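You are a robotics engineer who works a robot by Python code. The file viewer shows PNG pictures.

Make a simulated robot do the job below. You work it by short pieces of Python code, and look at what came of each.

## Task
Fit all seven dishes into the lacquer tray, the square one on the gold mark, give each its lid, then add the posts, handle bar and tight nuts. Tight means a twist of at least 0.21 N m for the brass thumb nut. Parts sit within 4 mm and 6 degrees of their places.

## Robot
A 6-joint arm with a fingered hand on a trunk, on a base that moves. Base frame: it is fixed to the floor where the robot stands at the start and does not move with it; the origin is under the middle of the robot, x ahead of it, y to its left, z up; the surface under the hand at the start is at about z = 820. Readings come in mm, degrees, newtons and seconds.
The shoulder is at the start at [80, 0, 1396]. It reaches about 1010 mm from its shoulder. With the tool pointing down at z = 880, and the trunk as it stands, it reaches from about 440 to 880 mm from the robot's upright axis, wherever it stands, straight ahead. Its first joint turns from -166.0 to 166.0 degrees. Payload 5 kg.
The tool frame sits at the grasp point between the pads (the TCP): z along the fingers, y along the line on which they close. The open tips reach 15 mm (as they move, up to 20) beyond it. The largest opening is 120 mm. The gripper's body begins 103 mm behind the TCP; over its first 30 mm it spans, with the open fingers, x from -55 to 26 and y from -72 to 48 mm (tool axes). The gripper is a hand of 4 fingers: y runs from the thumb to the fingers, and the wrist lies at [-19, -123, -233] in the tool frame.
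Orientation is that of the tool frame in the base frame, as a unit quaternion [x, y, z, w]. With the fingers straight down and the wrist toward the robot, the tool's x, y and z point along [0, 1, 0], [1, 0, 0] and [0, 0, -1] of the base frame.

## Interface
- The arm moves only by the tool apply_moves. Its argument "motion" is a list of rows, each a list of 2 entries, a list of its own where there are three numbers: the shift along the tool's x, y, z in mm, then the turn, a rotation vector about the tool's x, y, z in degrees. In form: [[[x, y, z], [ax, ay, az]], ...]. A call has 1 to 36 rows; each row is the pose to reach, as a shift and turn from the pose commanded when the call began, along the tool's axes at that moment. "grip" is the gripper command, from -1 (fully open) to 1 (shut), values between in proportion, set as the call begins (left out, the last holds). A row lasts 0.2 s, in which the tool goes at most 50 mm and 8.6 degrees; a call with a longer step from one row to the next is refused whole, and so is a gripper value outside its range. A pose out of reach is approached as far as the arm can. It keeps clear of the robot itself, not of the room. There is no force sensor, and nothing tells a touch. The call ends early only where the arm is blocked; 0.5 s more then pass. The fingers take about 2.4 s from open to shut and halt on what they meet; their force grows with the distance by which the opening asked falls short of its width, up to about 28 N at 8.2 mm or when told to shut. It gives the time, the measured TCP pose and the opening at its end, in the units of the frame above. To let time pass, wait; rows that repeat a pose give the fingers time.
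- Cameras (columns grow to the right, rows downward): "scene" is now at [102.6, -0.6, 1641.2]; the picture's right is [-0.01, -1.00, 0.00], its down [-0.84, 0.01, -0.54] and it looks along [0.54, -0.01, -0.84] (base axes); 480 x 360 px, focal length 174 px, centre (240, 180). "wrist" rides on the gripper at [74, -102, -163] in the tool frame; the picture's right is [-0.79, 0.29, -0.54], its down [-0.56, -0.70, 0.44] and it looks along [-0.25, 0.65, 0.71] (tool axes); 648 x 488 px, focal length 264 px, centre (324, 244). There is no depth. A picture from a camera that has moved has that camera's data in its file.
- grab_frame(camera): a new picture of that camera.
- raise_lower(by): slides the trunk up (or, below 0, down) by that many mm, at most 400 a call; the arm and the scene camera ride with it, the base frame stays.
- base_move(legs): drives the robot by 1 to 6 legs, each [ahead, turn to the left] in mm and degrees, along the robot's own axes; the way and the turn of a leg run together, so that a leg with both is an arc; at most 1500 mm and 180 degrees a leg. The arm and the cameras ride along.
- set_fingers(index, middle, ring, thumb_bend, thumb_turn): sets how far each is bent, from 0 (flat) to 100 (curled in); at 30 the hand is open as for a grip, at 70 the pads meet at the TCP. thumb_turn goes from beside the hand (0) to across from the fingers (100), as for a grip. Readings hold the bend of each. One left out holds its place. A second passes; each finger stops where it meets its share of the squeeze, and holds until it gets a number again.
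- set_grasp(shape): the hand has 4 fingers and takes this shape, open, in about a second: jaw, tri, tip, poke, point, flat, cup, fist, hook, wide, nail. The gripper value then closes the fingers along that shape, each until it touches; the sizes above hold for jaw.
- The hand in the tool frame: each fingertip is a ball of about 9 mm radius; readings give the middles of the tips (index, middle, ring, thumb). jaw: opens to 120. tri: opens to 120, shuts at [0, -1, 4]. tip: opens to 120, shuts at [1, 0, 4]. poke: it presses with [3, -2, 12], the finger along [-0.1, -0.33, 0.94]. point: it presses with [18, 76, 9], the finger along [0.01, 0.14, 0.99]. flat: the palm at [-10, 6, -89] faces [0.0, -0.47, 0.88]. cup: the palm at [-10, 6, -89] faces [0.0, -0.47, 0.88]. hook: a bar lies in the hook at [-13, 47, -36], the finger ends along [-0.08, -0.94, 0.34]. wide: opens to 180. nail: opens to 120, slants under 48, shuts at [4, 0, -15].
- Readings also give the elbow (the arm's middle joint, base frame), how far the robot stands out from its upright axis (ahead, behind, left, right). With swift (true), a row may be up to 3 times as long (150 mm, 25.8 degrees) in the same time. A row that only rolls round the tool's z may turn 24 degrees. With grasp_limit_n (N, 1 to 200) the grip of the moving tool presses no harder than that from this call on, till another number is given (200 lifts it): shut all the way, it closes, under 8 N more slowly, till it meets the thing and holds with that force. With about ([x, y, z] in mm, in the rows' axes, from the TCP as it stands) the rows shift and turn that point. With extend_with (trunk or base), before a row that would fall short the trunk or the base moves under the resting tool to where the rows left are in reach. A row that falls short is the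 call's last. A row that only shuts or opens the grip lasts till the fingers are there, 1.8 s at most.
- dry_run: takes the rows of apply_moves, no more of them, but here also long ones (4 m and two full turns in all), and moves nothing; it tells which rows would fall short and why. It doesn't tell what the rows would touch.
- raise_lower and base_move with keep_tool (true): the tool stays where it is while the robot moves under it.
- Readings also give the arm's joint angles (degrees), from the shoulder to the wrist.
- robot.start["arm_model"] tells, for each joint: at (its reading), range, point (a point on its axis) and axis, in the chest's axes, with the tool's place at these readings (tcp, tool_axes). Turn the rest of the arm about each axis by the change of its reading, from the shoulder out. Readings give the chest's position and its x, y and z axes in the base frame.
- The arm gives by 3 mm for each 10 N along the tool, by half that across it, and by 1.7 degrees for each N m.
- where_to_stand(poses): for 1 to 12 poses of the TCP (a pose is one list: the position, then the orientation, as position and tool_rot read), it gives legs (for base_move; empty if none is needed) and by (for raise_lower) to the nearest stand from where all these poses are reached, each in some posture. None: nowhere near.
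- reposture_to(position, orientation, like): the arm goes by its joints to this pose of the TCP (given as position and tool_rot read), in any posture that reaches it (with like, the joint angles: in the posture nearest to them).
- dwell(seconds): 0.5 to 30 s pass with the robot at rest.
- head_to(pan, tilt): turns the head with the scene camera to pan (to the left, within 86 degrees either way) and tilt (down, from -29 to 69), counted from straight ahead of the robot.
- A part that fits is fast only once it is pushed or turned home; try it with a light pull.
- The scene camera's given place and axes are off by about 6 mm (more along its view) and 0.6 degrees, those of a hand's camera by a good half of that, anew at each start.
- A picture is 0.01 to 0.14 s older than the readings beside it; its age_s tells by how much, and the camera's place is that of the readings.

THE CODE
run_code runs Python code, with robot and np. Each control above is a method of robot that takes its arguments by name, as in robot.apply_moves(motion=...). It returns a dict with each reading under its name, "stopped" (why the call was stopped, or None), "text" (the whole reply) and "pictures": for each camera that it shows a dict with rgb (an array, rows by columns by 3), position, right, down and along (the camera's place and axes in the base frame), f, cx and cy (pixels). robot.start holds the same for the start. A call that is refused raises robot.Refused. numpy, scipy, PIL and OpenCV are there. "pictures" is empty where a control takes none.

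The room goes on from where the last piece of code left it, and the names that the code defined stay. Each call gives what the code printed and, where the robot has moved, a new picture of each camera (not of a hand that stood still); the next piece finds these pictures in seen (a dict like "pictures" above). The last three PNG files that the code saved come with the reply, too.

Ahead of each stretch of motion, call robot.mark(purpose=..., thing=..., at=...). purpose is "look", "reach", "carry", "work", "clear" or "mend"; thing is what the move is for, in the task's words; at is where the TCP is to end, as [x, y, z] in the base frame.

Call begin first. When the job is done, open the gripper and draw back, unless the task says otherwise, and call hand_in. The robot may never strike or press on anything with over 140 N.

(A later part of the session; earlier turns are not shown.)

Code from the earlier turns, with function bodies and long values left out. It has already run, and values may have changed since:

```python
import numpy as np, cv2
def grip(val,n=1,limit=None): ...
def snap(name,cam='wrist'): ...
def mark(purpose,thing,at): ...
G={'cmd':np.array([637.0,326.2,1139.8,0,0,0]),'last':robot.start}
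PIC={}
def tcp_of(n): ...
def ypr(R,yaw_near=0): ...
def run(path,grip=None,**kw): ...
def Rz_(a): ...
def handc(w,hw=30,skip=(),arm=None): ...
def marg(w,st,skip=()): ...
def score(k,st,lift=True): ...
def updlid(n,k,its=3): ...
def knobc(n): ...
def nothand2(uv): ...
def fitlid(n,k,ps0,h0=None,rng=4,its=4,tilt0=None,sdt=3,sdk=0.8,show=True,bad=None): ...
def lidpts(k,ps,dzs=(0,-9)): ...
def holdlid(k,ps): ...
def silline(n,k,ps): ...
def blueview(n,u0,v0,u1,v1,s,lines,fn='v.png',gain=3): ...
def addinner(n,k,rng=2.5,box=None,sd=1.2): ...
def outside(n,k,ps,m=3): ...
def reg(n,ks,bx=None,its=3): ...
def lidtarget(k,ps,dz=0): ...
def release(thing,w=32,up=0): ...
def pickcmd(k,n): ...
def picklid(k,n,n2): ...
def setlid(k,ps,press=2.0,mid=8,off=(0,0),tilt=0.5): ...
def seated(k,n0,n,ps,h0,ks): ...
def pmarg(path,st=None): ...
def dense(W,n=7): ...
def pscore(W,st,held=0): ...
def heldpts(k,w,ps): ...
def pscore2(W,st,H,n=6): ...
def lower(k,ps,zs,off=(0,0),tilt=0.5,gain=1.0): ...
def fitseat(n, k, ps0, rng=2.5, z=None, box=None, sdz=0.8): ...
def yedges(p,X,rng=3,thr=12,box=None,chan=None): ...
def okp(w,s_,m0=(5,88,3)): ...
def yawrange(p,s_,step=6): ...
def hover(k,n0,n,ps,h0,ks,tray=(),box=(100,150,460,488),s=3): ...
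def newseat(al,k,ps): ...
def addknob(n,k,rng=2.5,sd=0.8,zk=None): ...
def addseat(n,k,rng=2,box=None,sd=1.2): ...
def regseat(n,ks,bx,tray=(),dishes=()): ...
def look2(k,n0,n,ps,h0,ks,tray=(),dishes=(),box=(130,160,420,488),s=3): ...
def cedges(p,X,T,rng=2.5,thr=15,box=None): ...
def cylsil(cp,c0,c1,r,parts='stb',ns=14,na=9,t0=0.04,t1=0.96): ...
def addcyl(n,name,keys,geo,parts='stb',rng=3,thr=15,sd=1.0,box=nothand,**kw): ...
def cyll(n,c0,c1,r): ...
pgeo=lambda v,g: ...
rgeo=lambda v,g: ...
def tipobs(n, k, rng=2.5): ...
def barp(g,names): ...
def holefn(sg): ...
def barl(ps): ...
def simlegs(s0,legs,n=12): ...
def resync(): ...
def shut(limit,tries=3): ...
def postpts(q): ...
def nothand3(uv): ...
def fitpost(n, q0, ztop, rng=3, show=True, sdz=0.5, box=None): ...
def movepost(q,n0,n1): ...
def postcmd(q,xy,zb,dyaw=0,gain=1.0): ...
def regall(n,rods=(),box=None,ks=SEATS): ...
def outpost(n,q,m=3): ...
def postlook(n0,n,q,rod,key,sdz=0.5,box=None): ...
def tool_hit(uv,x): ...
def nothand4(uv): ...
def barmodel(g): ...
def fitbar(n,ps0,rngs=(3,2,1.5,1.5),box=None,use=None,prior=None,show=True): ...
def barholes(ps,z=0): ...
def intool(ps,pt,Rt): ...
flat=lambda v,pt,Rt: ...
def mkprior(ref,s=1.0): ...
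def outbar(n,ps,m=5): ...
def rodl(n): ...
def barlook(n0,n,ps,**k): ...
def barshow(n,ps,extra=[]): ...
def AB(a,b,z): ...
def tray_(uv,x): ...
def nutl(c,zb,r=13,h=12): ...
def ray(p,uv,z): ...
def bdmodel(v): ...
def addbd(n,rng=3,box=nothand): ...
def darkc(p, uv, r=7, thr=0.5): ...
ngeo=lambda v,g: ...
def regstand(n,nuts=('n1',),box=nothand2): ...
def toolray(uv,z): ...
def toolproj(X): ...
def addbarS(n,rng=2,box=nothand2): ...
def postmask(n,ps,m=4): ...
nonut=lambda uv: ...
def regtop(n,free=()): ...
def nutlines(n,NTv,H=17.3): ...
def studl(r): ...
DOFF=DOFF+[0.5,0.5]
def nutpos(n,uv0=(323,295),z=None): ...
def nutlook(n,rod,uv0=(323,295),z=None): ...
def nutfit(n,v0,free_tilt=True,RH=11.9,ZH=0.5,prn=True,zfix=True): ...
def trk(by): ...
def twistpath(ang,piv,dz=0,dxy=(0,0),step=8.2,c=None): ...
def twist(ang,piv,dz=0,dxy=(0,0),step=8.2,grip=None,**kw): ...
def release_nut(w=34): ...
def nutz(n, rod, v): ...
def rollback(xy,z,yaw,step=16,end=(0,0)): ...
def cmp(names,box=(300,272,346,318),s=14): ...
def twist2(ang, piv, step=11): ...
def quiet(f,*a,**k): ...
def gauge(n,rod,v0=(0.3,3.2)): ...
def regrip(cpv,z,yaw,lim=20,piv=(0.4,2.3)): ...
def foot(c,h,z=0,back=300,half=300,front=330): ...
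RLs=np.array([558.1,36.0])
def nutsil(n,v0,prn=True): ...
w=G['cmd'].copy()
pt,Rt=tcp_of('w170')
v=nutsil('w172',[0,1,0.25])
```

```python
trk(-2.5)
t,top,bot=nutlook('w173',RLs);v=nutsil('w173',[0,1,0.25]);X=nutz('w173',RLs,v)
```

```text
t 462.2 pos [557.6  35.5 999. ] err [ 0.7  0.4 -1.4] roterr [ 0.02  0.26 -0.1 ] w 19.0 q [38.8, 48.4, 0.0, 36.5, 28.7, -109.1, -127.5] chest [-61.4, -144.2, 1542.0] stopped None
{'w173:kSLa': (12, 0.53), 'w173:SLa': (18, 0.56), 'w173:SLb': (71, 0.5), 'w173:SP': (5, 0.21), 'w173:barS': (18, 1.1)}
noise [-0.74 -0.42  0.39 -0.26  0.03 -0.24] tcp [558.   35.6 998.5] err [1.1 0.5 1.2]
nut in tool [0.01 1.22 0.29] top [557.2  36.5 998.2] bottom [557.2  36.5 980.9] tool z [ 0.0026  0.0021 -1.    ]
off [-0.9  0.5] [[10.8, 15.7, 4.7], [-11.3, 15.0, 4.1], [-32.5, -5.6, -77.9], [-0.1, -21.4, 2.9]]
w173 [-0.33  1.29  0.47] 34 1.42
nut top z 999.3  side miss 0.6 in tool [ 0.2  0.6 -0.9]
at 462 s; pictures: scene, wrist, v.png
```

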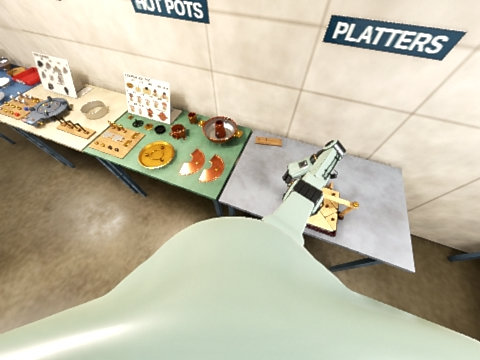

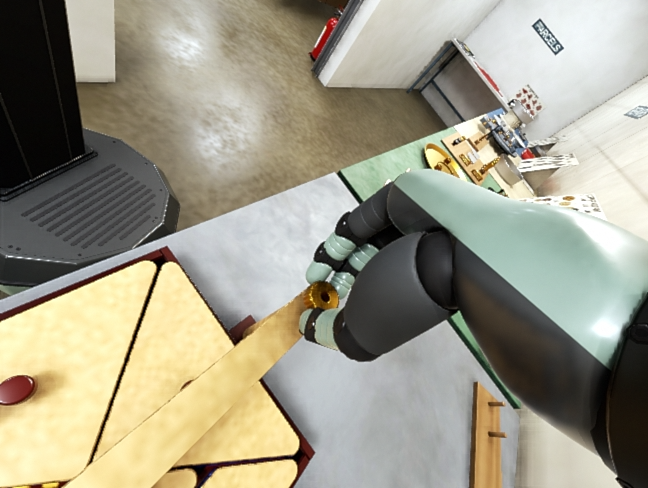

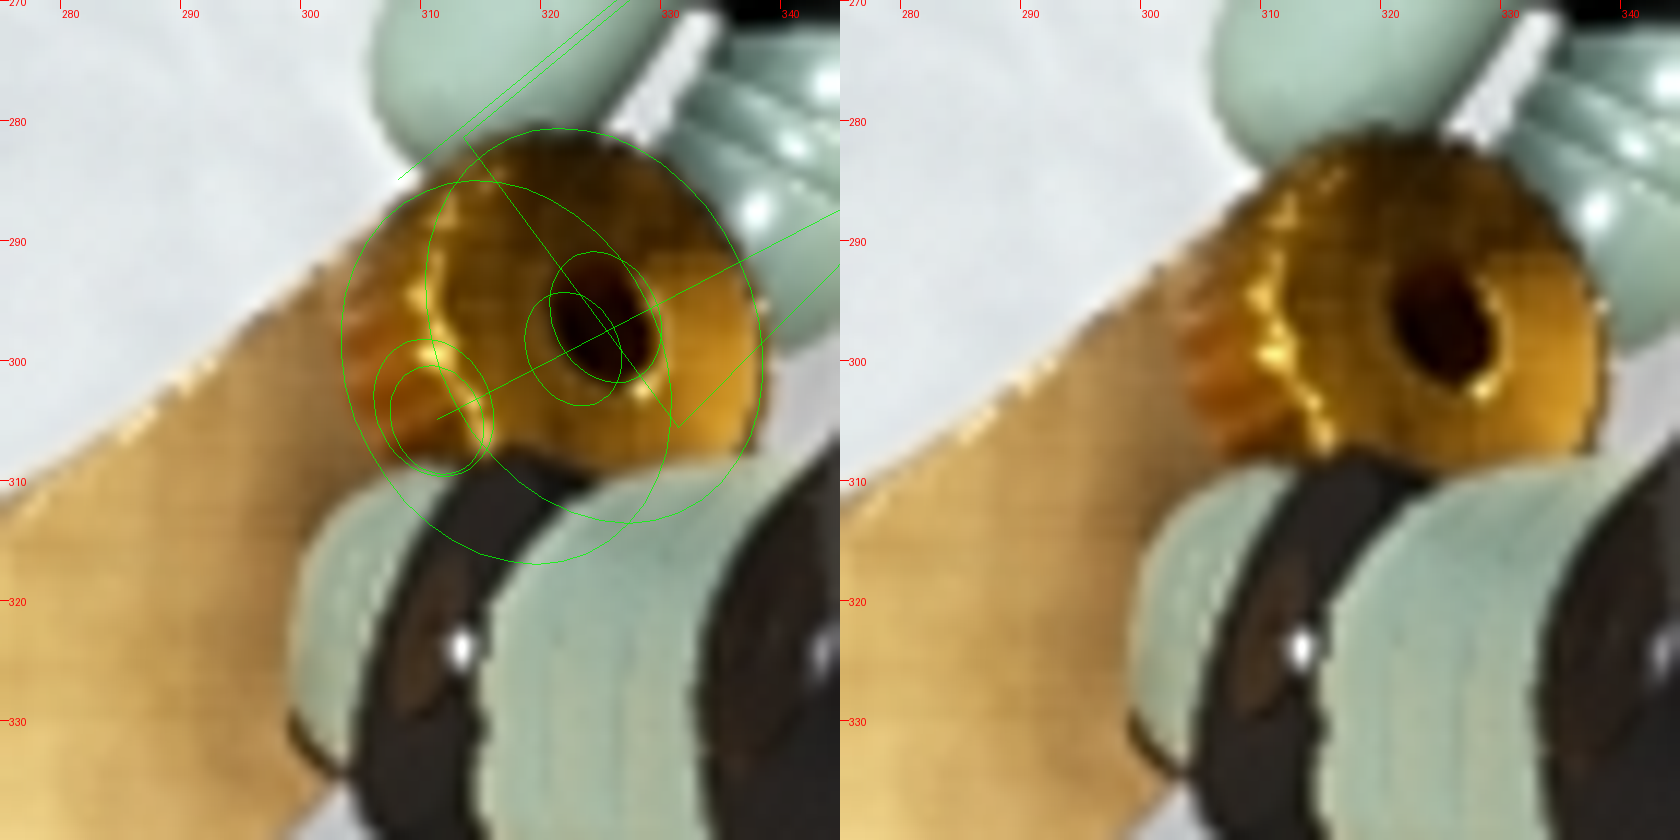

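```python
mark('work','thumb nut',[*RLs,995])
twist2(-110,(0.1,0.8))
def gauge(n,rod,v0=(0.3,2.5)):
    snap(n);quiet(regtop,n);pt,Rt=tcp_of(n);u=toolray(darkc(PIC[n],(325.5,295))-DOFF,0.3) if v0 is None else np.r_[v0,0.3]
    v=nutsil(n,u,False);v=nutsil(n,v,False);print(n,'tcp',pt.round(1),'err',(pt-G['cmd'][:3]).round(1),'ypr-cmd',(ypr(Rt,G['cmd'][3])-G['cmd'][3:]).round(2),'app',v[:2].round(1),end=' ');return nutz(n,rod,v)
X=gauge('w174',RLs,(0,1.5));cmp(['w173','w174'])
```

```text
rows 11 ik err 0.0 qmin [  37.   13.    0.   41.   12. -109. -122.] qmax [ 43.  46.   0.  97.  37. -74. -19.] maxstep 12.4
t 464.8 pos [556.7  36.1 998.9] err [1.1 0.9 1.6] roterr [ 0.13 -0.22  0.15] w 19.2 q [36.8, 12.7, 0.0, 97.0, 12.1, -74.6, -19.0] chest [-60.1, -143.9, 1541.9] stopped None
[[10.8, 15.7, 4.7], [-10.8, 16.8, 3.6], [-32.5, -5.6, -77.9], [-0.1, -21.4, 2.9]]
w174 tcp [557.5  35.4 998.3] err [1.9 0.3 1. ] ypr-cmd [ 0.22  0.25 -0.16] app [-0.8  1.8] nut top z 999.9  side miss -0.3 in tool [ 0.   0.6 -1.6]
at 465 s; pictures: scene, wrist, v2.png
```

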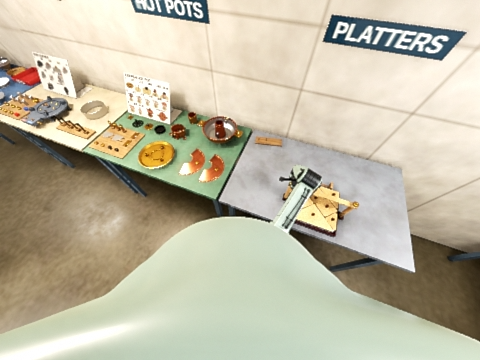

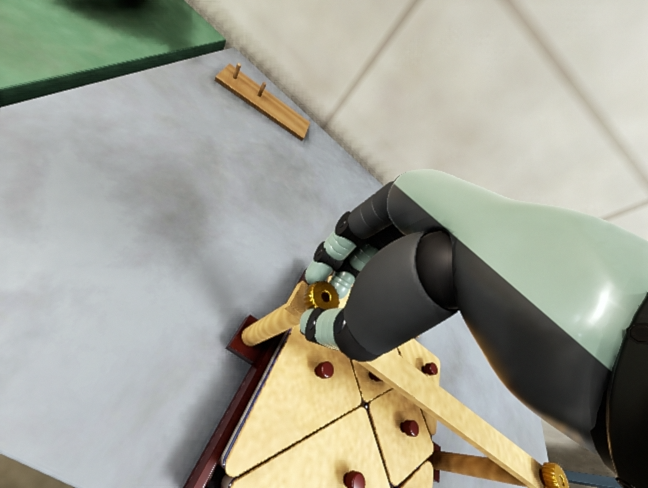

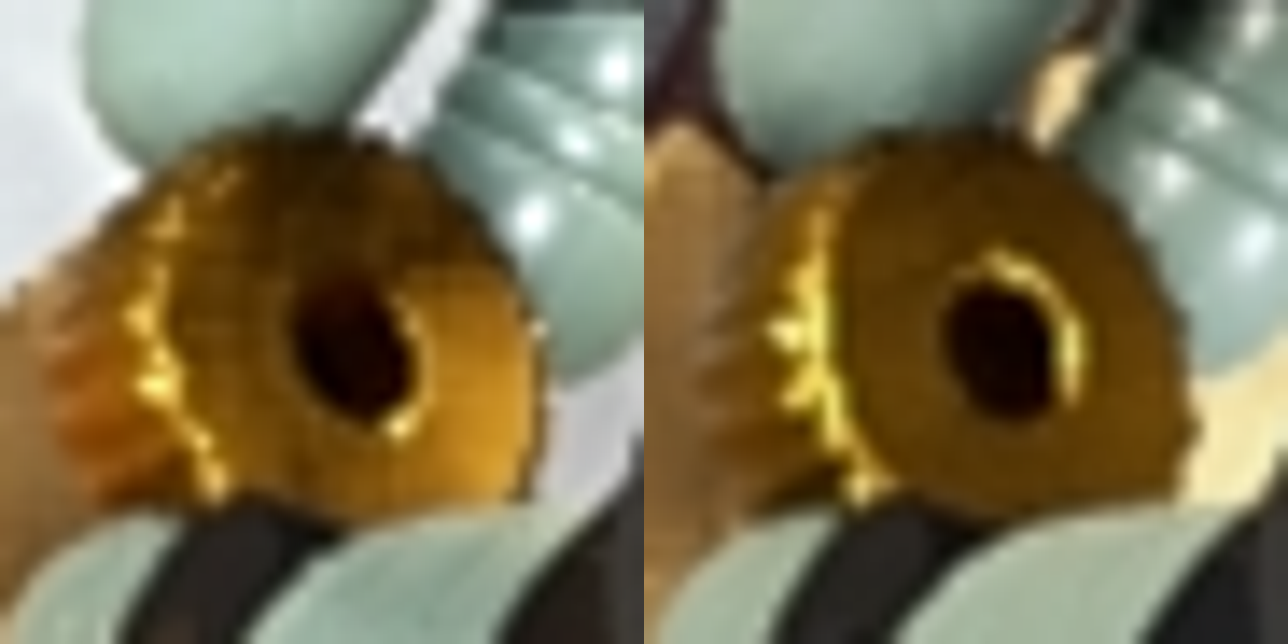

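```python
twist2(-110,(0.1,0.8))
X=gauge('w175',RLs,(0,1.5));cmp(['w136','w175'])
```

```text
rows 11 ik err 0.0 qmin [  18.   11.    0.   70.  -38. -109.  -12.] qmax [ 35.  30.   0.  99.   8. -73.  99.] maxstep 13.7
t 467.3 pos [556.5  36.2 998.5] err [ 0.4 -0.2  1.2] roterr [ 0.13 -0.34 -0.16] w 19.3 q [18.4, 30.4, 0.0, 69.7, -37.1, -109.3, 99.5] chest [-60.6, -145.8, 1541.7] stopped None
[[11.2, 17.5, 3.7], [-10.8, 16.8, 3.6], [-32.5, -5.6, -77.9], [-0.3, -20.4, 2.9]]
w175 tcp [557.3  36.7 999.4] err [1.2 0.3 2.1] ypr-cmd [-0.14  0.03  0.45] app [0.3 1.4] nut top z 1000.1  side miss -0.0 in tool [ 0.7  0.8 -0.6]
at 467 s; pictures: scene, wrist, v2.png
```

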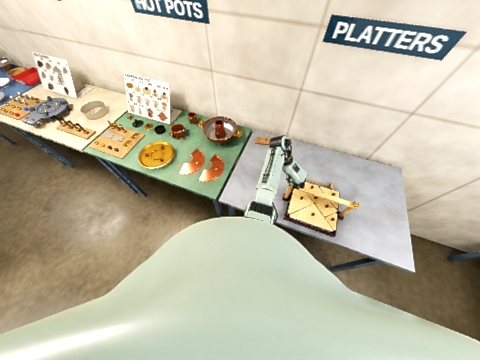

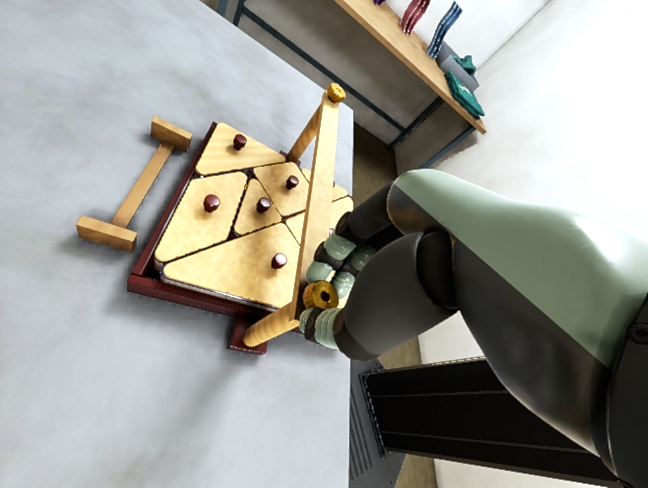

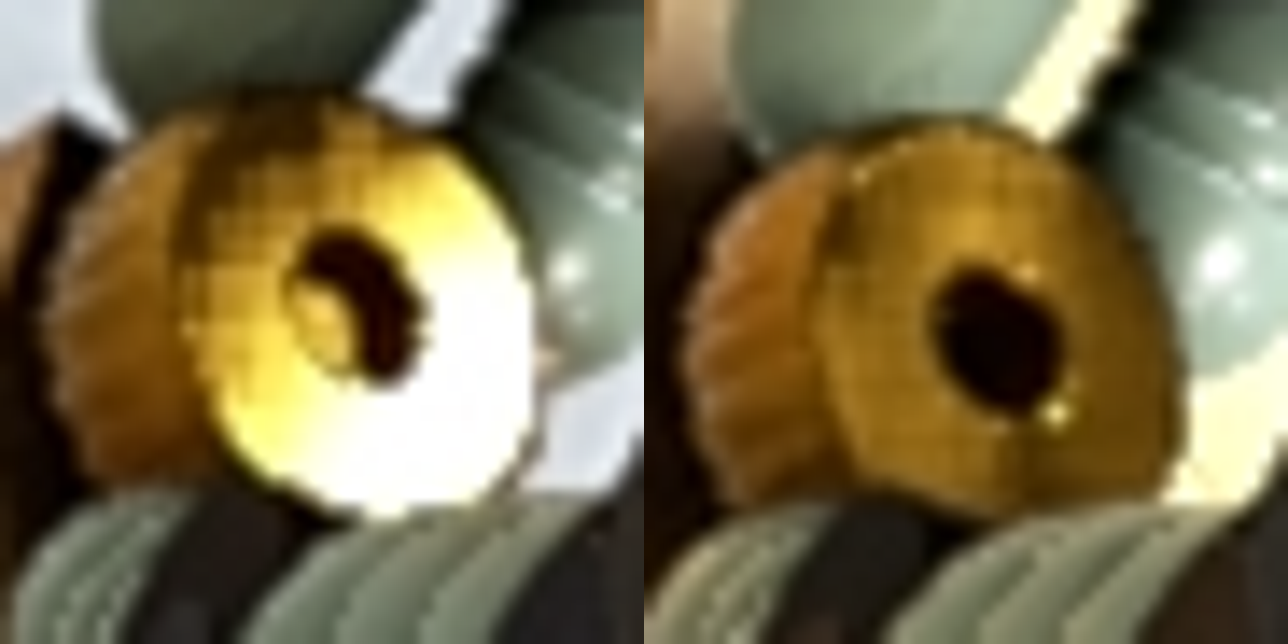

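```python
quiet(release_nut);print(G['last']['fingertips']);X=gauge('w176',RLs,(0.3,1.5))
err=tcp_of('w176')[0]-G['cmd'][:3]
CPL=RLs-np.array([1.3,0.3]);ZL=998.6-err[2]
print(CPL,ZL)
quiet(rollback,CPL,ZL,138,end=(0.3,1.8));X=gauge('w177',RLs,(-0.3,3));cmp(['w176','w177'])
```

```text
[[11.2, 25.7, 4.7], [-12.2, 25.8, 4.9], [-32.9, -8.0, -66.3], [0.5, -26.7, 2.9]]
w176 tcp [557.1  38.3 997.9] err [1.  1.9 0.6] ypr-cmd [ 0.02 -0.09  0.34] app [-0.3  3.5] nut top z 999.5  side miss -0.2 in tool [ 0.6  2.3 -1.6]
[556.8  35.7] 997.9984139320846
w177 tcp [558.9  34.5 998.4] err [ 0.6 -0.2  0.4] ypr-cmd [ 0.21 -0.1  -0.21] app [-0.6  2.6] nut top z 999.1  side miss 0.5 in tool [-0.1  1.9 -0.7]
at 473 s; pictures: scene, wrist, v2.png
```

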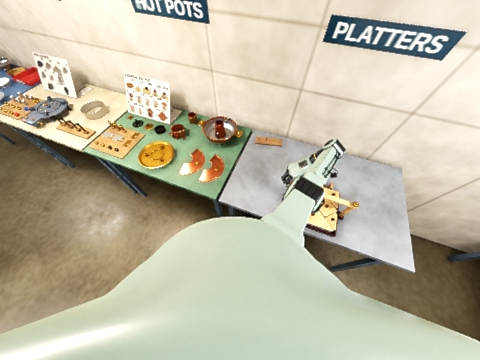

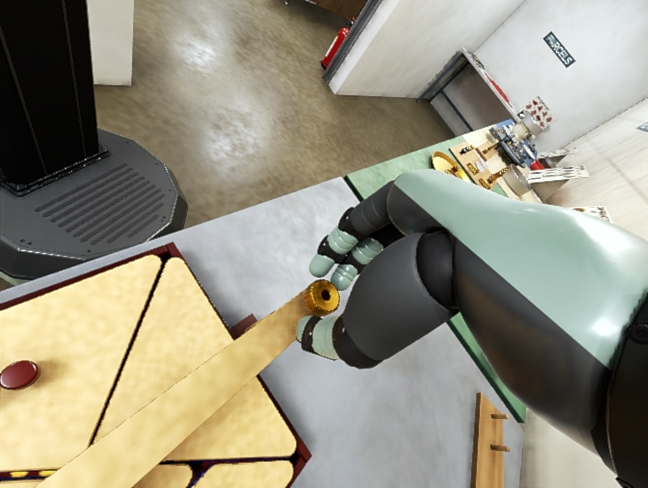

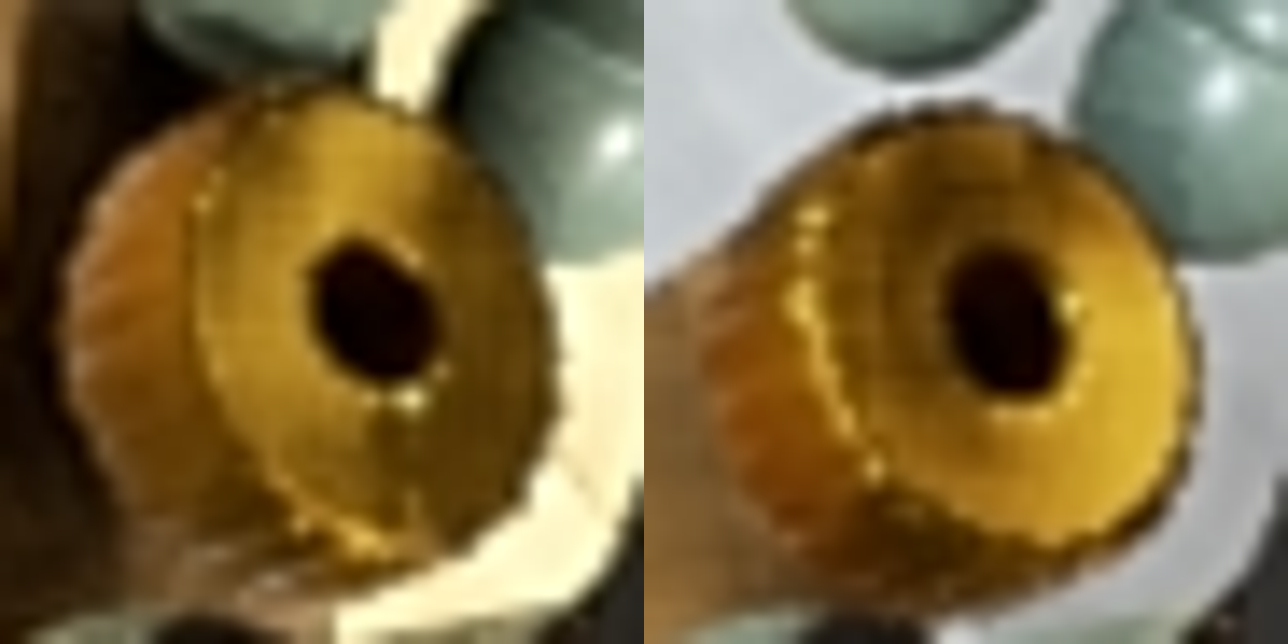

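```python
PV=(0.3,1.8)
quiet(grip,1,n=3,limit=20);print(G['last']['width'],G['last']['fingertips'])
twist2(-222,PV);X=gauge('w178',RLs,(0,2.5));cmp(['w175','w178'])
```

```text
20.0 [[11.7, 17.8, 4.7], [-11.0, 17.7, 4.0], [-33.1, -7.1, -75.2], [1.1, -19.9, 2.9]]
rows 22 ik err 0.0 qmin [  18.   11.    0.   40.  -38. -109. -124.] qmax [ 43.  47.   0.  99.  37. -73. 100.] maxstep 13.2
t 479.9 pos [557.5  36.1 997.8] err [ 1.2 -1.4 -0.2] roterr [-0.44 -0.37 -0.16] w 18.3 q [18.1, 30.7, 0.0, 68.9, -37.5, -109.2, 99.9] chest [-60.7, -146.2, 1542.0] stopped None
[[11.2, 16.1, 4.7], [-12.3, 17.8, 3.9], [-33.6, -3.8, -77.8], [0.5, -18.4, 3.5]]
w178 tcp [557.5  38.3 999. ] err [1.1 0.8 1. ] ypr-cmd [-0.19  0.55  0.4 ] app [0.2 2.1] nut top z 998.7  side miss -0.3 in tool [0.2 2.2 0.4]
at 480 s; pictures: scene, wrist, v2.png
```

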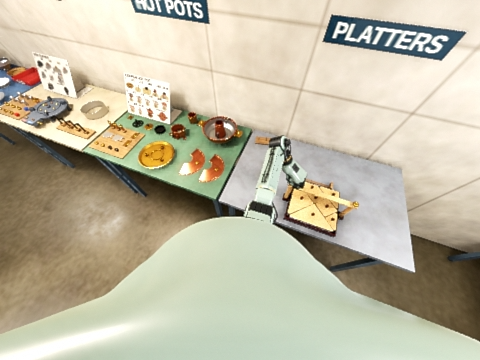

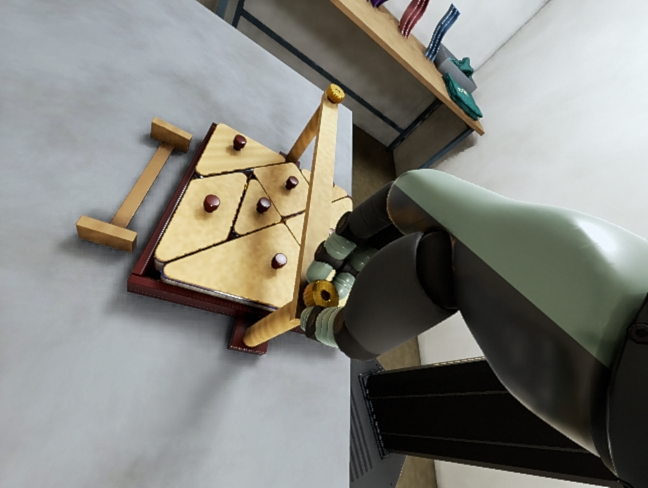

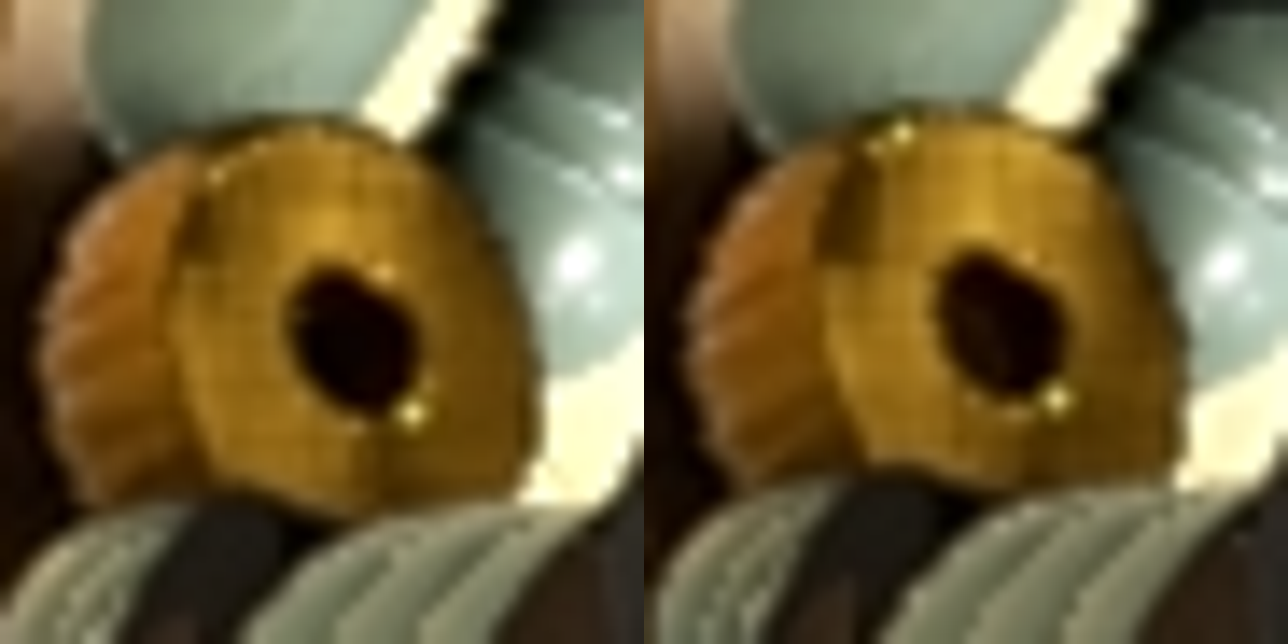

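```python
CPL=np.array([557.0,35.5])
regrip(CPL,996.8,138,lim=20,piv=PV)
twist2(-222,PV);X=gauge('w179',RLs,(0,2.5));cmp(['w178','w179'])
```

```text
gripped 18.9 [[12.2, 18.0, 5.1], [-11.9, 16.9, 4.1], [-33.1, -7.0, -74.7], [-0.7, -18.8, 2.5]]
rows 22 ik err 0.0 qmin [  18.   11.    0.   39.  -38. -109. -125.] qmax [ 43.  47.   0.  99.  37. -73. 100.] maxstep 13.3
t 492.7 pos [556.5  36.3 997.9] err [-0.  -1.   1.1] roterr [-0.1  -0.35 -0.38] w 18.4 q [18.2, 30.5, 0.0, 69.1, -37.3, -109.1, 100.0] chest [-60.7, -145.7, 1542.0] stopped None
[[11.6, 16.8, 4.7], [-11.6, 16.2, 2.9], [-33.4, -4.8, -76.9], [-1.1, -18.4, 3.1]]
w179 tcp [557.   37.8 997.2] err [0.5 0.5 0.4] ypr-cmd [-0.29  0.26  0.69] app [0.1 2.8] nut top z 998.3  side miss -0.2 in tool [ 0.8  1.8 -1.1]
at 493 s; pictures: scene, wrist, v2.png
```

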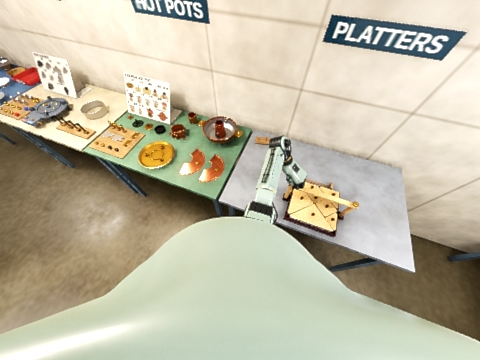

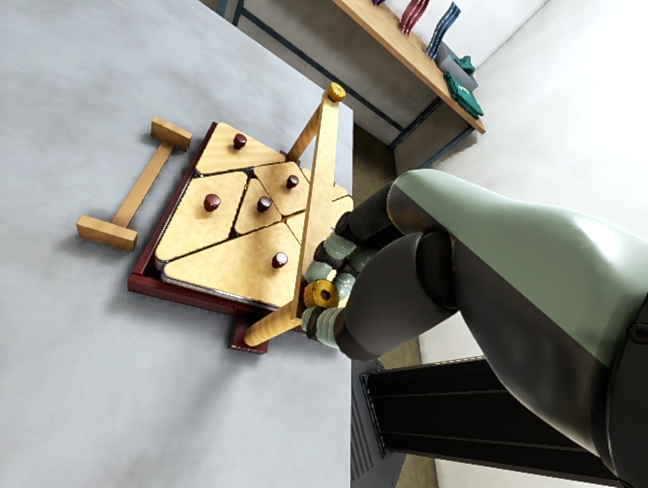

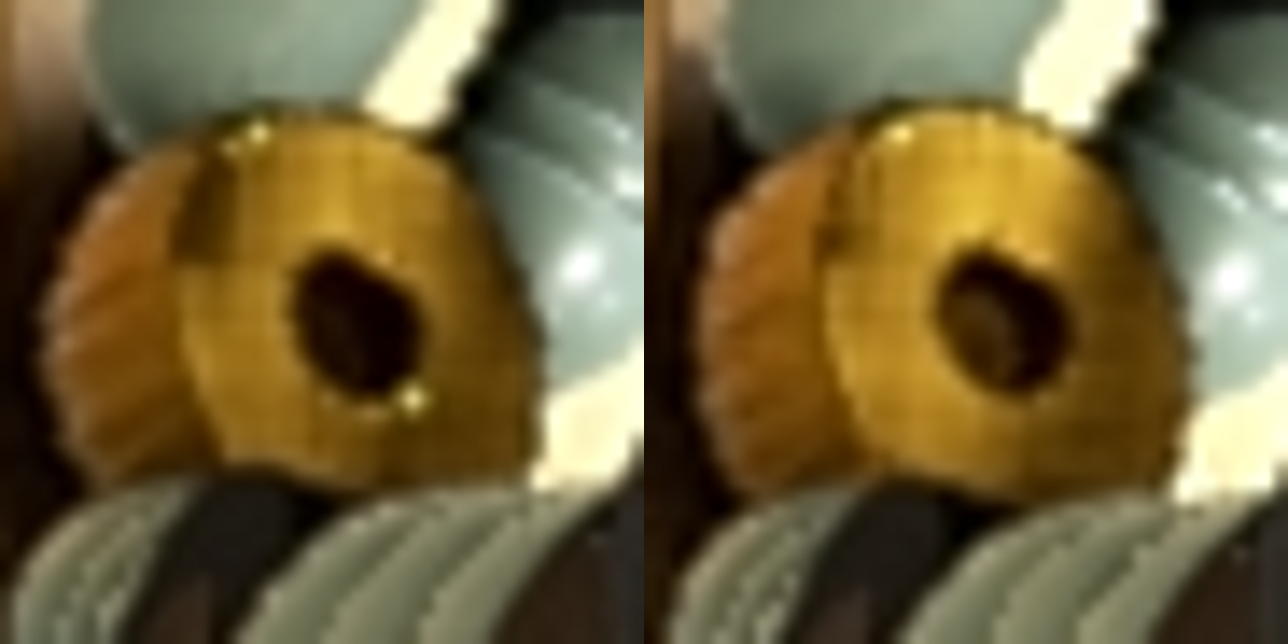

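```python
regrip(CPL,996.2,138,lim=20,piv=PV)
twist2(-222,PV);X=gauge('w180',RLs,(0,2.5));cmp(['w179','w180'])
```

```text
gripped 18.8 [[12.4, 18.0, 4.8], [-10.8, 18.4, 4.0], [-33.1, -7.5, -75.0], [0.0, -18.6, 2.7]]
rows 22 ik err 0.0 qmin [  18.   11.    0.   39.  -38. -109. -125.] qmax [ 43.  47.   0.  99.  37. -73. 100.] maxstep 13.3
t 505.5 pos [557.6  36.1 996.3] err [ 1.1 -1.2  0.1] roterr [ 0.01 -0.23 -0.04] w 17.4 q [18.2, 30.6, 0.0, 68.9, -37.1, -108.9, 99.9] chest [-60.7, -146.1, 1542.0] stopped None
[[11.7, 16.4, 4.6], [-12.0, 17.3, 3.8], [-33.0, -5.5, -76.6], [-1.3, -20.5, 3.0]]
w180 tcp [557.   38.5 996.5] err [0.5 1.2 0.3] ypr-cmd [-0.12  0.1   0.37] app [0.1 3.5] nut top z 997.6  side miss -0.1 in tool [ 0.7  2.5 -1.1]
at 505 s; pictures: scene, wrist, v2.png
```

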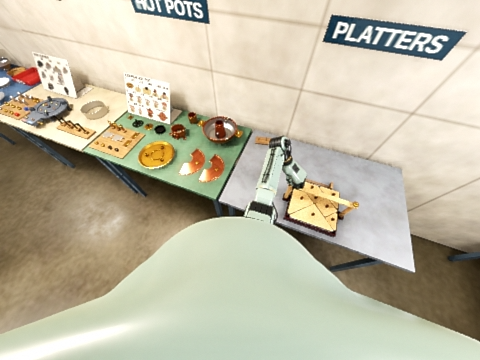

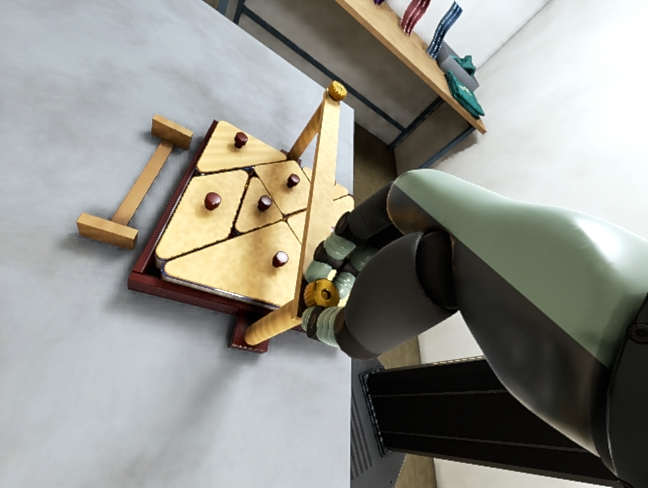

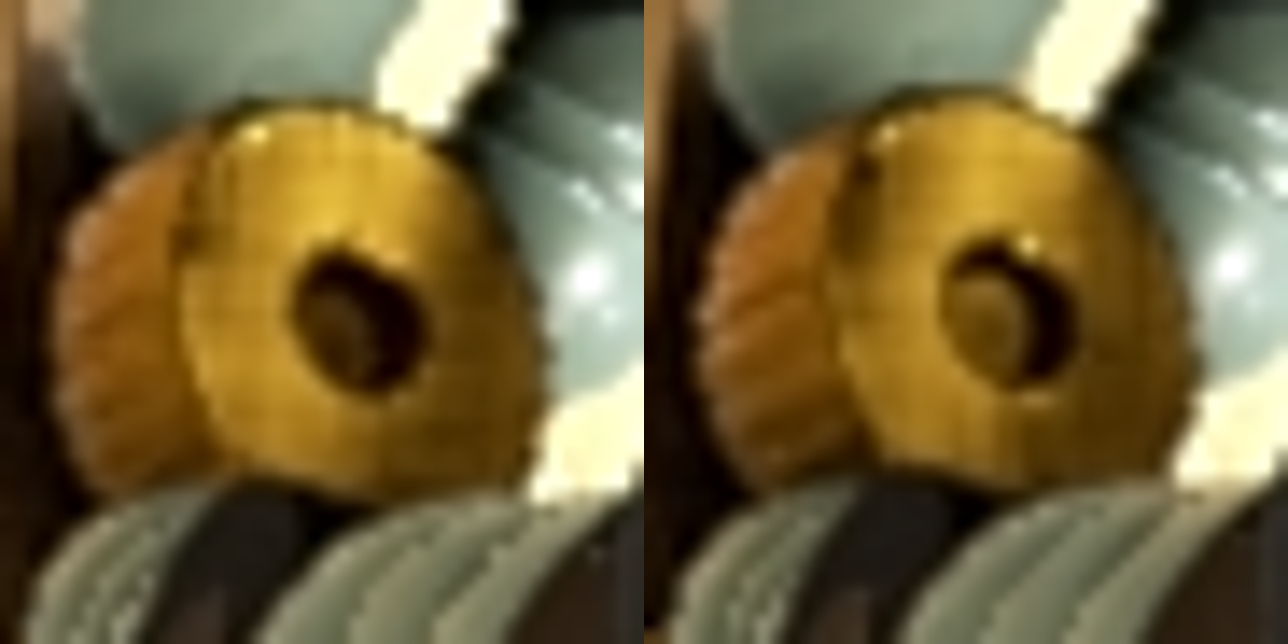

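```python
regrip(CPL,995.6,138,lim=20,piv=PV)
twist2(-222,PV);X=gauge('w181',RLs,(0,2.5));cmp(['w180','w181'])
```

```text
gripped 20.3 [[11.2, 18.3, 3.7], [-11.6, 16.9, 3.3], [-32.7, -7.5, -74.8], [0.4, -18.2, 3.5]]
rows 22 ik err 0.0 qmin [  18.   11.    0.   39.  -38. -109. -125.] qmax [ 43.  47.   0.  99.  37. -73. 100.] maxstep 13.3
t 518.2 pos [555.4  36.2 995.3] err [-1.1 -1.1 -0.3] roterr [ 0.12 -0.11 -0.27] w 19.4 q [18.3, 30.5, 0.0, 68.9, -37.0, -109.0, 99.9] chest [-60.9, -144.5, 1542.3] stopped None
[[11.2, 18.3, 3.7], [-11.6, 16.9, 3.3], [-33.5, -5.2, -77.6], [0.4, -18.2, 3.5]]
w181 tcp [556.1  38.8 996.4] err [-0.4  1.6  0.8] ypr-cmd [-0.1  -0.03  0.31] app [0.9 3.7] nut top z 997.3  side miss -0.2 in tool [ 1.5  2.9 -0.9]
at 518 s; pictures: scene, wrist, v2.png
```

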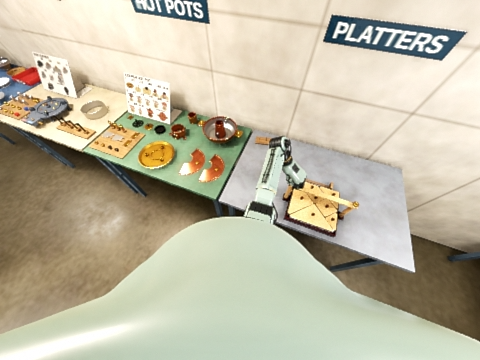

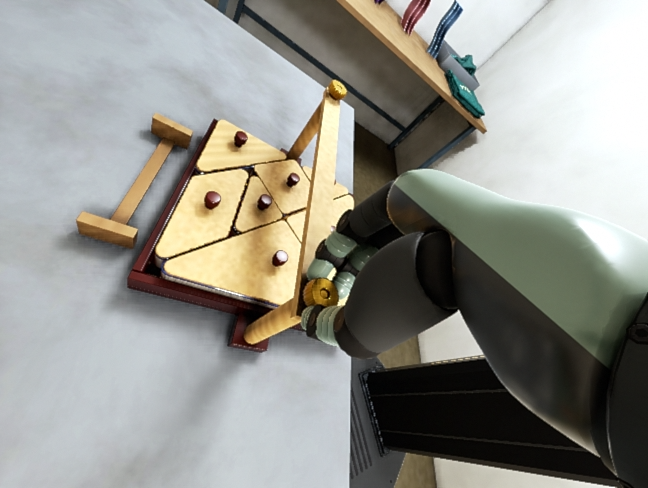

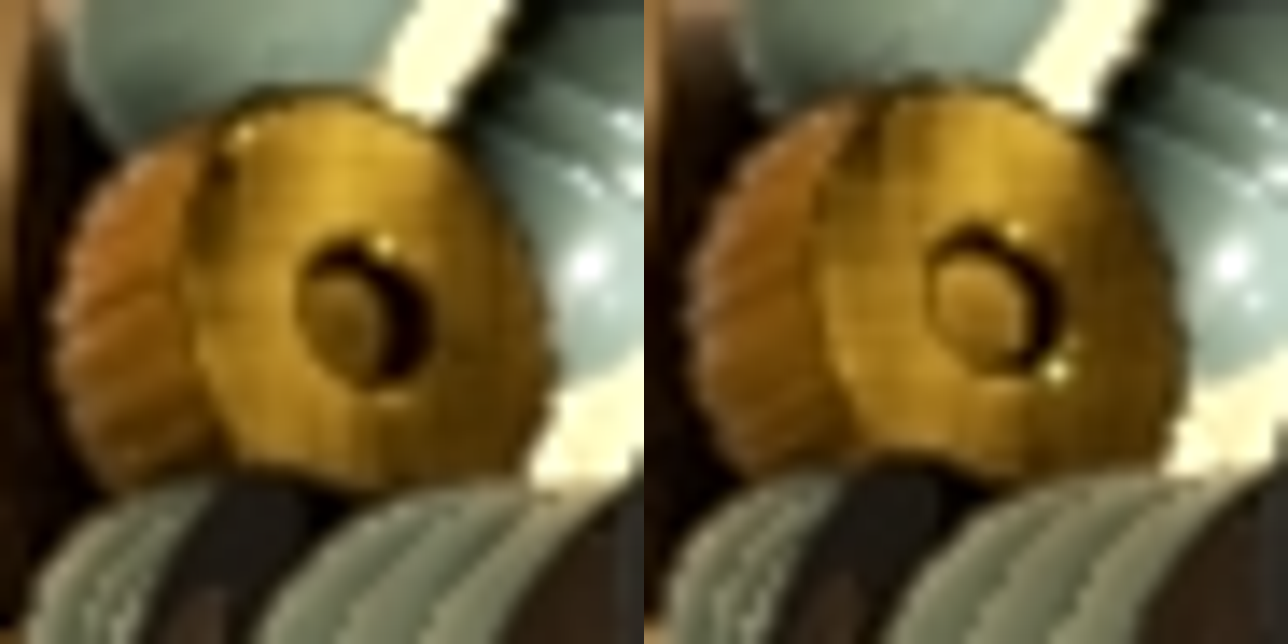

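```python
regrip(CPL,995.0,138,lim=200,piv=PV)
twist2(-222,PV);X=gauge('w182',RLs,(0.5,3));cmp(['w181','w182'])
```

```text
gripped 17.1 [[10.9, 17.4, 5.1], [-12.6, 16.9, 4.1], [-32.6, -7.0, -74.8], [0.2, -18.4, 3.1]]
rows 22 ik err 0.0 qmin [  18.   11.    0.   38.  -38. -109. -125.] qmax [ 43.  47.   0.  99.  37. -73. 100.] maxstep 13.3
t 530.7 pos [556.1  37.3 993.9] err [-0.4  0.  -1.1] roterr [-0.23 -0.01 -0.27] w 16.0 q [18.2, 30.6, 0.0, 68.5, -37.3, -108.9, 100.1] chest [-61.5, -145.2, 1542.0] stopped None
[[12.4, 17.2, 4.0], [-10.5, 16.8, 3.8], [-32.8, -4.5, -78.3], [0.0, -18.8, 3.7]]
w182 tcp [556.6  38.2 995.4] err [0.1 1.  0.4] ypr-cmd [-0.13  0.56  0.36] app [0.6 2.4] nut top z 995.6  side miss -0.5 in tool [ 0.8  2.1 -0.2]
at 531 s; pictures: scene, wrist, v2.png
```

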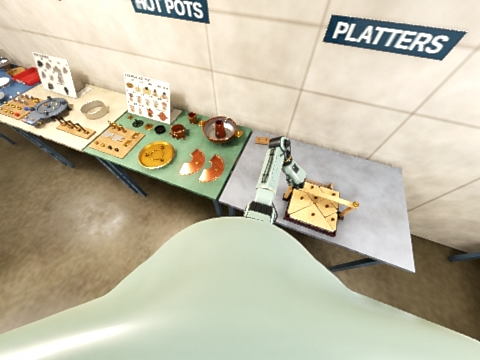

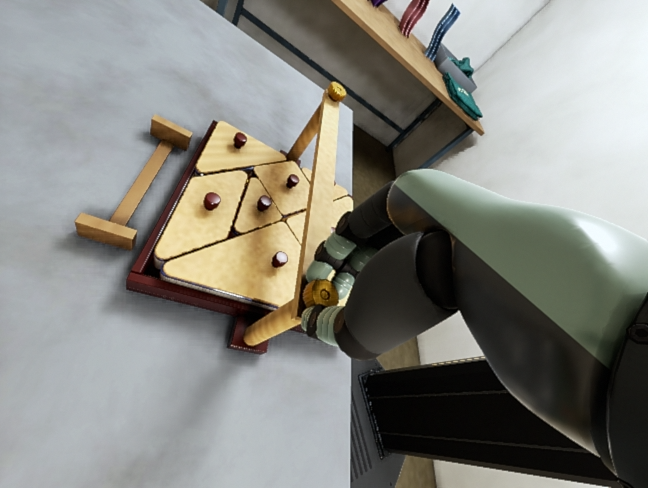

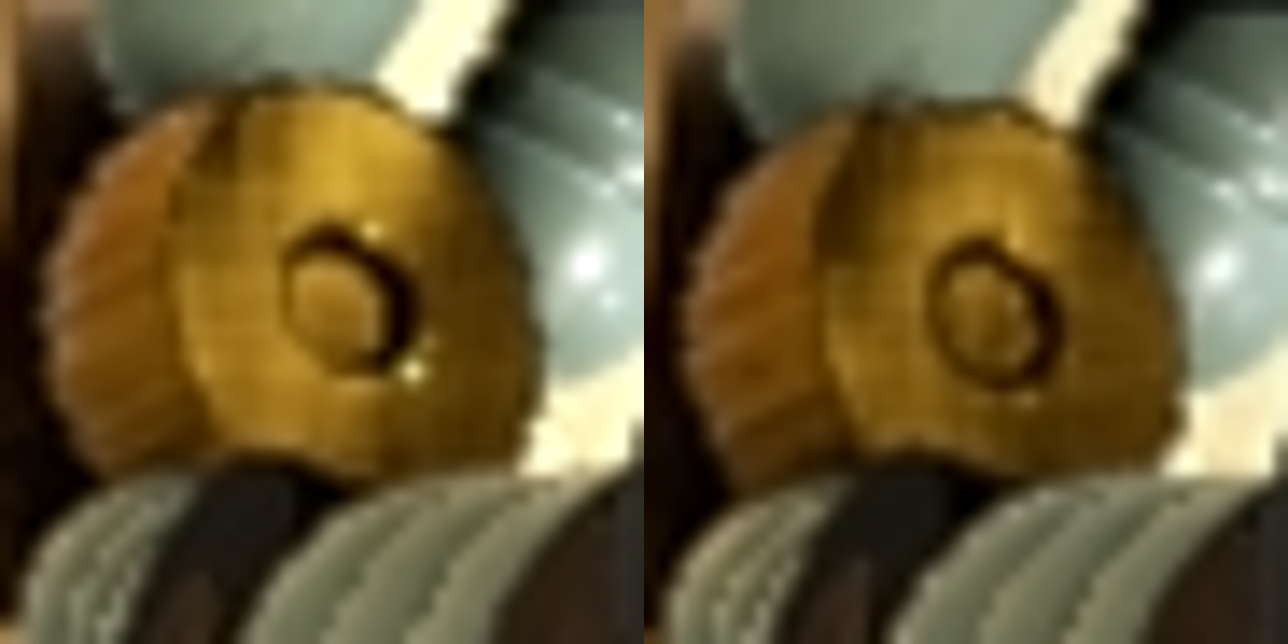

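```python
regrip(CPL,994.6,138,lim=200,piv=PV)
twist2(-118,PV);X=gauge('w183',RLs,(0,2.5));cmp(['w174','w183'])
```

```text
gripped 16.6 [[12.5, 17.6, 5.4], [-11.7, 16.5, 3.9], [-33.1, -6.6, -74.5], [-0.1, -18.1, 3.1]]
rows 12 ik err 0.0 qmin [  35.   12.    0.   38.    7. -108. -125.] qmax [ 44.  47.   0.  98.  37. -73. -12.] maxstep 12.6
t 541.7 pos [557.2  34.  994.8] err [ 1.8 -0.6  0.2] roterr [ 0.41 -0.01  0.11] w 16.4 q [35.6, 11.7, 0.0, 97.6, 8.0, -73.0, -11.9] chest [-61.1, -144.3, 1542.1] stopped None
[[12.2, 16.6, 4.7], [-11.7, 16.5, 3.9], [-33.0, -5.7, -77.9], [-0.1, -18.1, 3.1]]
w183 tcp [557.   33.6 993.7] err [ 1.5 -1.  -0.9] ypr-cmd [0.2  0.15 0.18] app [0.3 3. ] nut top z 995.6  side miss -0.7 in tool [ 1.3  1.5 -1.9]
at 542 s; pictures: scene, wrist, v2.png
```

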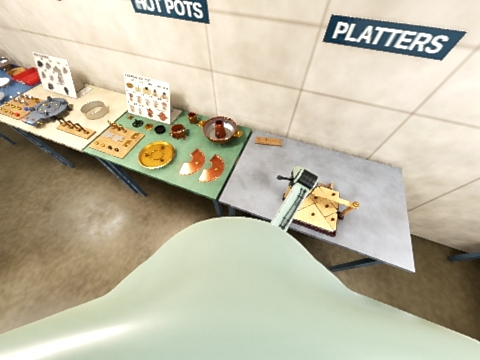

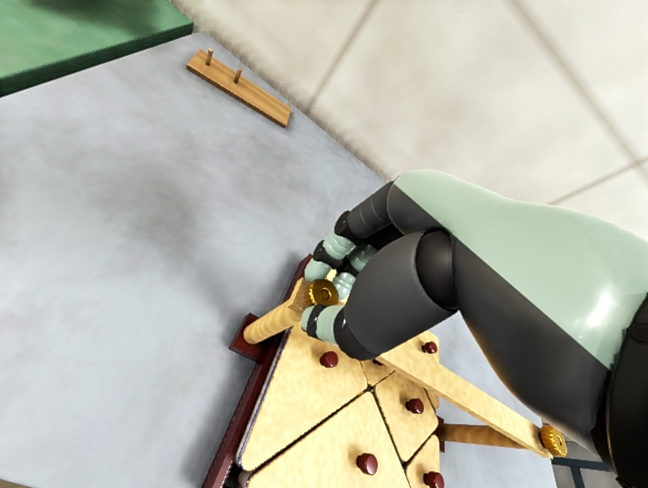

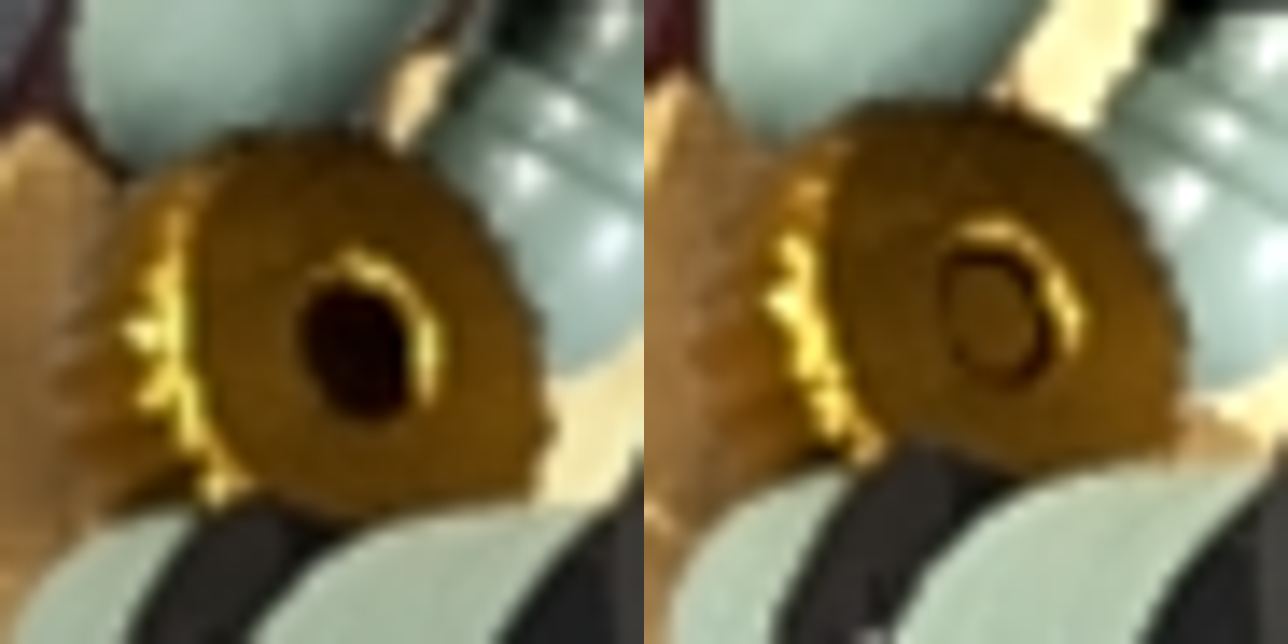

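```python
twist2(-60,PV,10);X=gauge('w184',RLs,(0,2.5));cmp(['w183','w184'])
```

```text
rows 7 ik err 0.0 qmin [ 21.  11.   0.  91. -32. -89.  -6.] qmax [ 34.  17.   0.  99.   4. -73.  58.] maxstep 12.6
t 543.4 pos [556.1  36.2 995.1] err [ 0.7 -0.2  0.5] roterr [ 0.2  -0.16 -0.31] w 16.4 q [20.7, 16.5, 0.0, 91.0, -32.3, -88.5, 58.3] chest [-61.0, -143.8, 1542.1] stopped None
[[12.8, 17.2, 4.0], [-11.7, 16.5, 3.9], [-33.0, -5.7, -77.9], [-0.1, -18.1, 3.1]]
w184 tcp [555.2  36.5 996.1] err [-0.3  0.   1.5] ypr-cmd [-0.08  0.06  0.32] app [0.7 1.9] nut top z 995.8  side miss -1.1 in tool [0.7 1.9 0.3]
at 543 s; pictures: scene, wrist, v2.png
```

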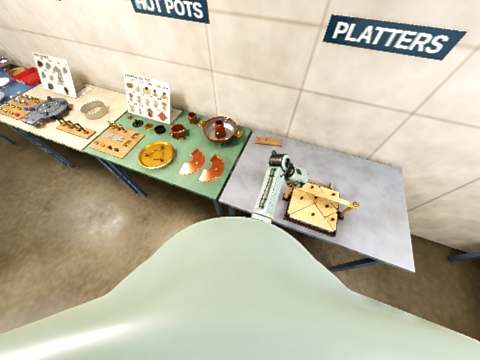

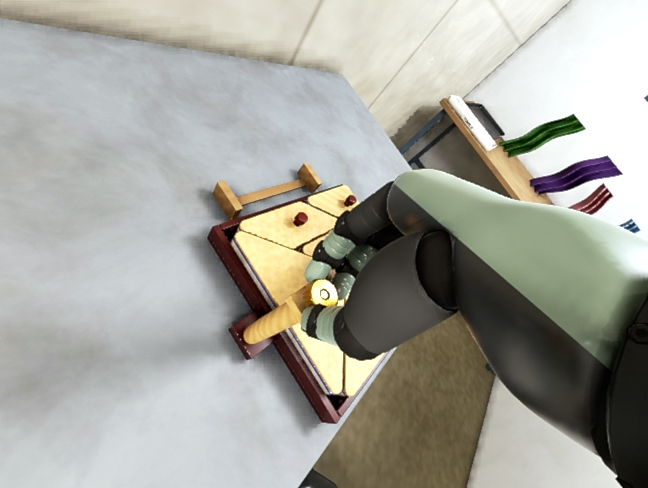

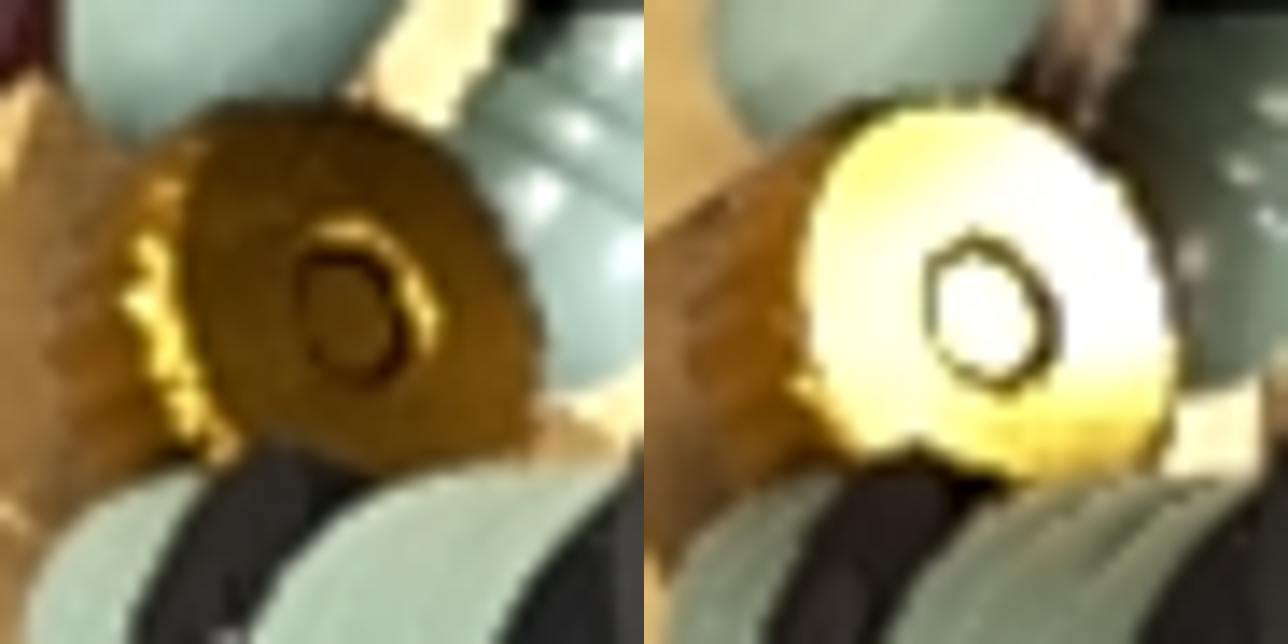

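```python
twist2(-44,PV,9);X=gauge('w185',RLs,(0,2.5));cmp(['w182','w185'])
```

```text
rows 6 ik err 0.0 qmin [  18.   18.    0.   69.  -38. -109.   62.] qmax [ 20.  31.   0.  89. -34. -91. 100.] maxstep 8.4
t 545.0 pos [558.   39.9 994.8] err [1.5 2.6 0.2] roterr [-0.11 -0.12  0.07] w 9.7 q [18.2, 30.6, 0.0, 68.7, -37.0, -108.7, 99.9] chest [-61.6, -145.0, 1542.0] stopped None
[[12.9, 14.2, 4.4], [-13.2, 11.8, 2.7], [-33.0, -5.7, -77.9], [-7.6, -11.8, 0.9]]
w185 tcp [556.4  40.2 996.7] err [-0.1  2.9  2.1] ypr-cmd [0.28 0.06 0.21] app [0.9 4. ] nut top z 996.4  side miss -0.5 in tool [0.9 4.  0.3]
at 545 s; pictures: scene, wrist, v2.png
```

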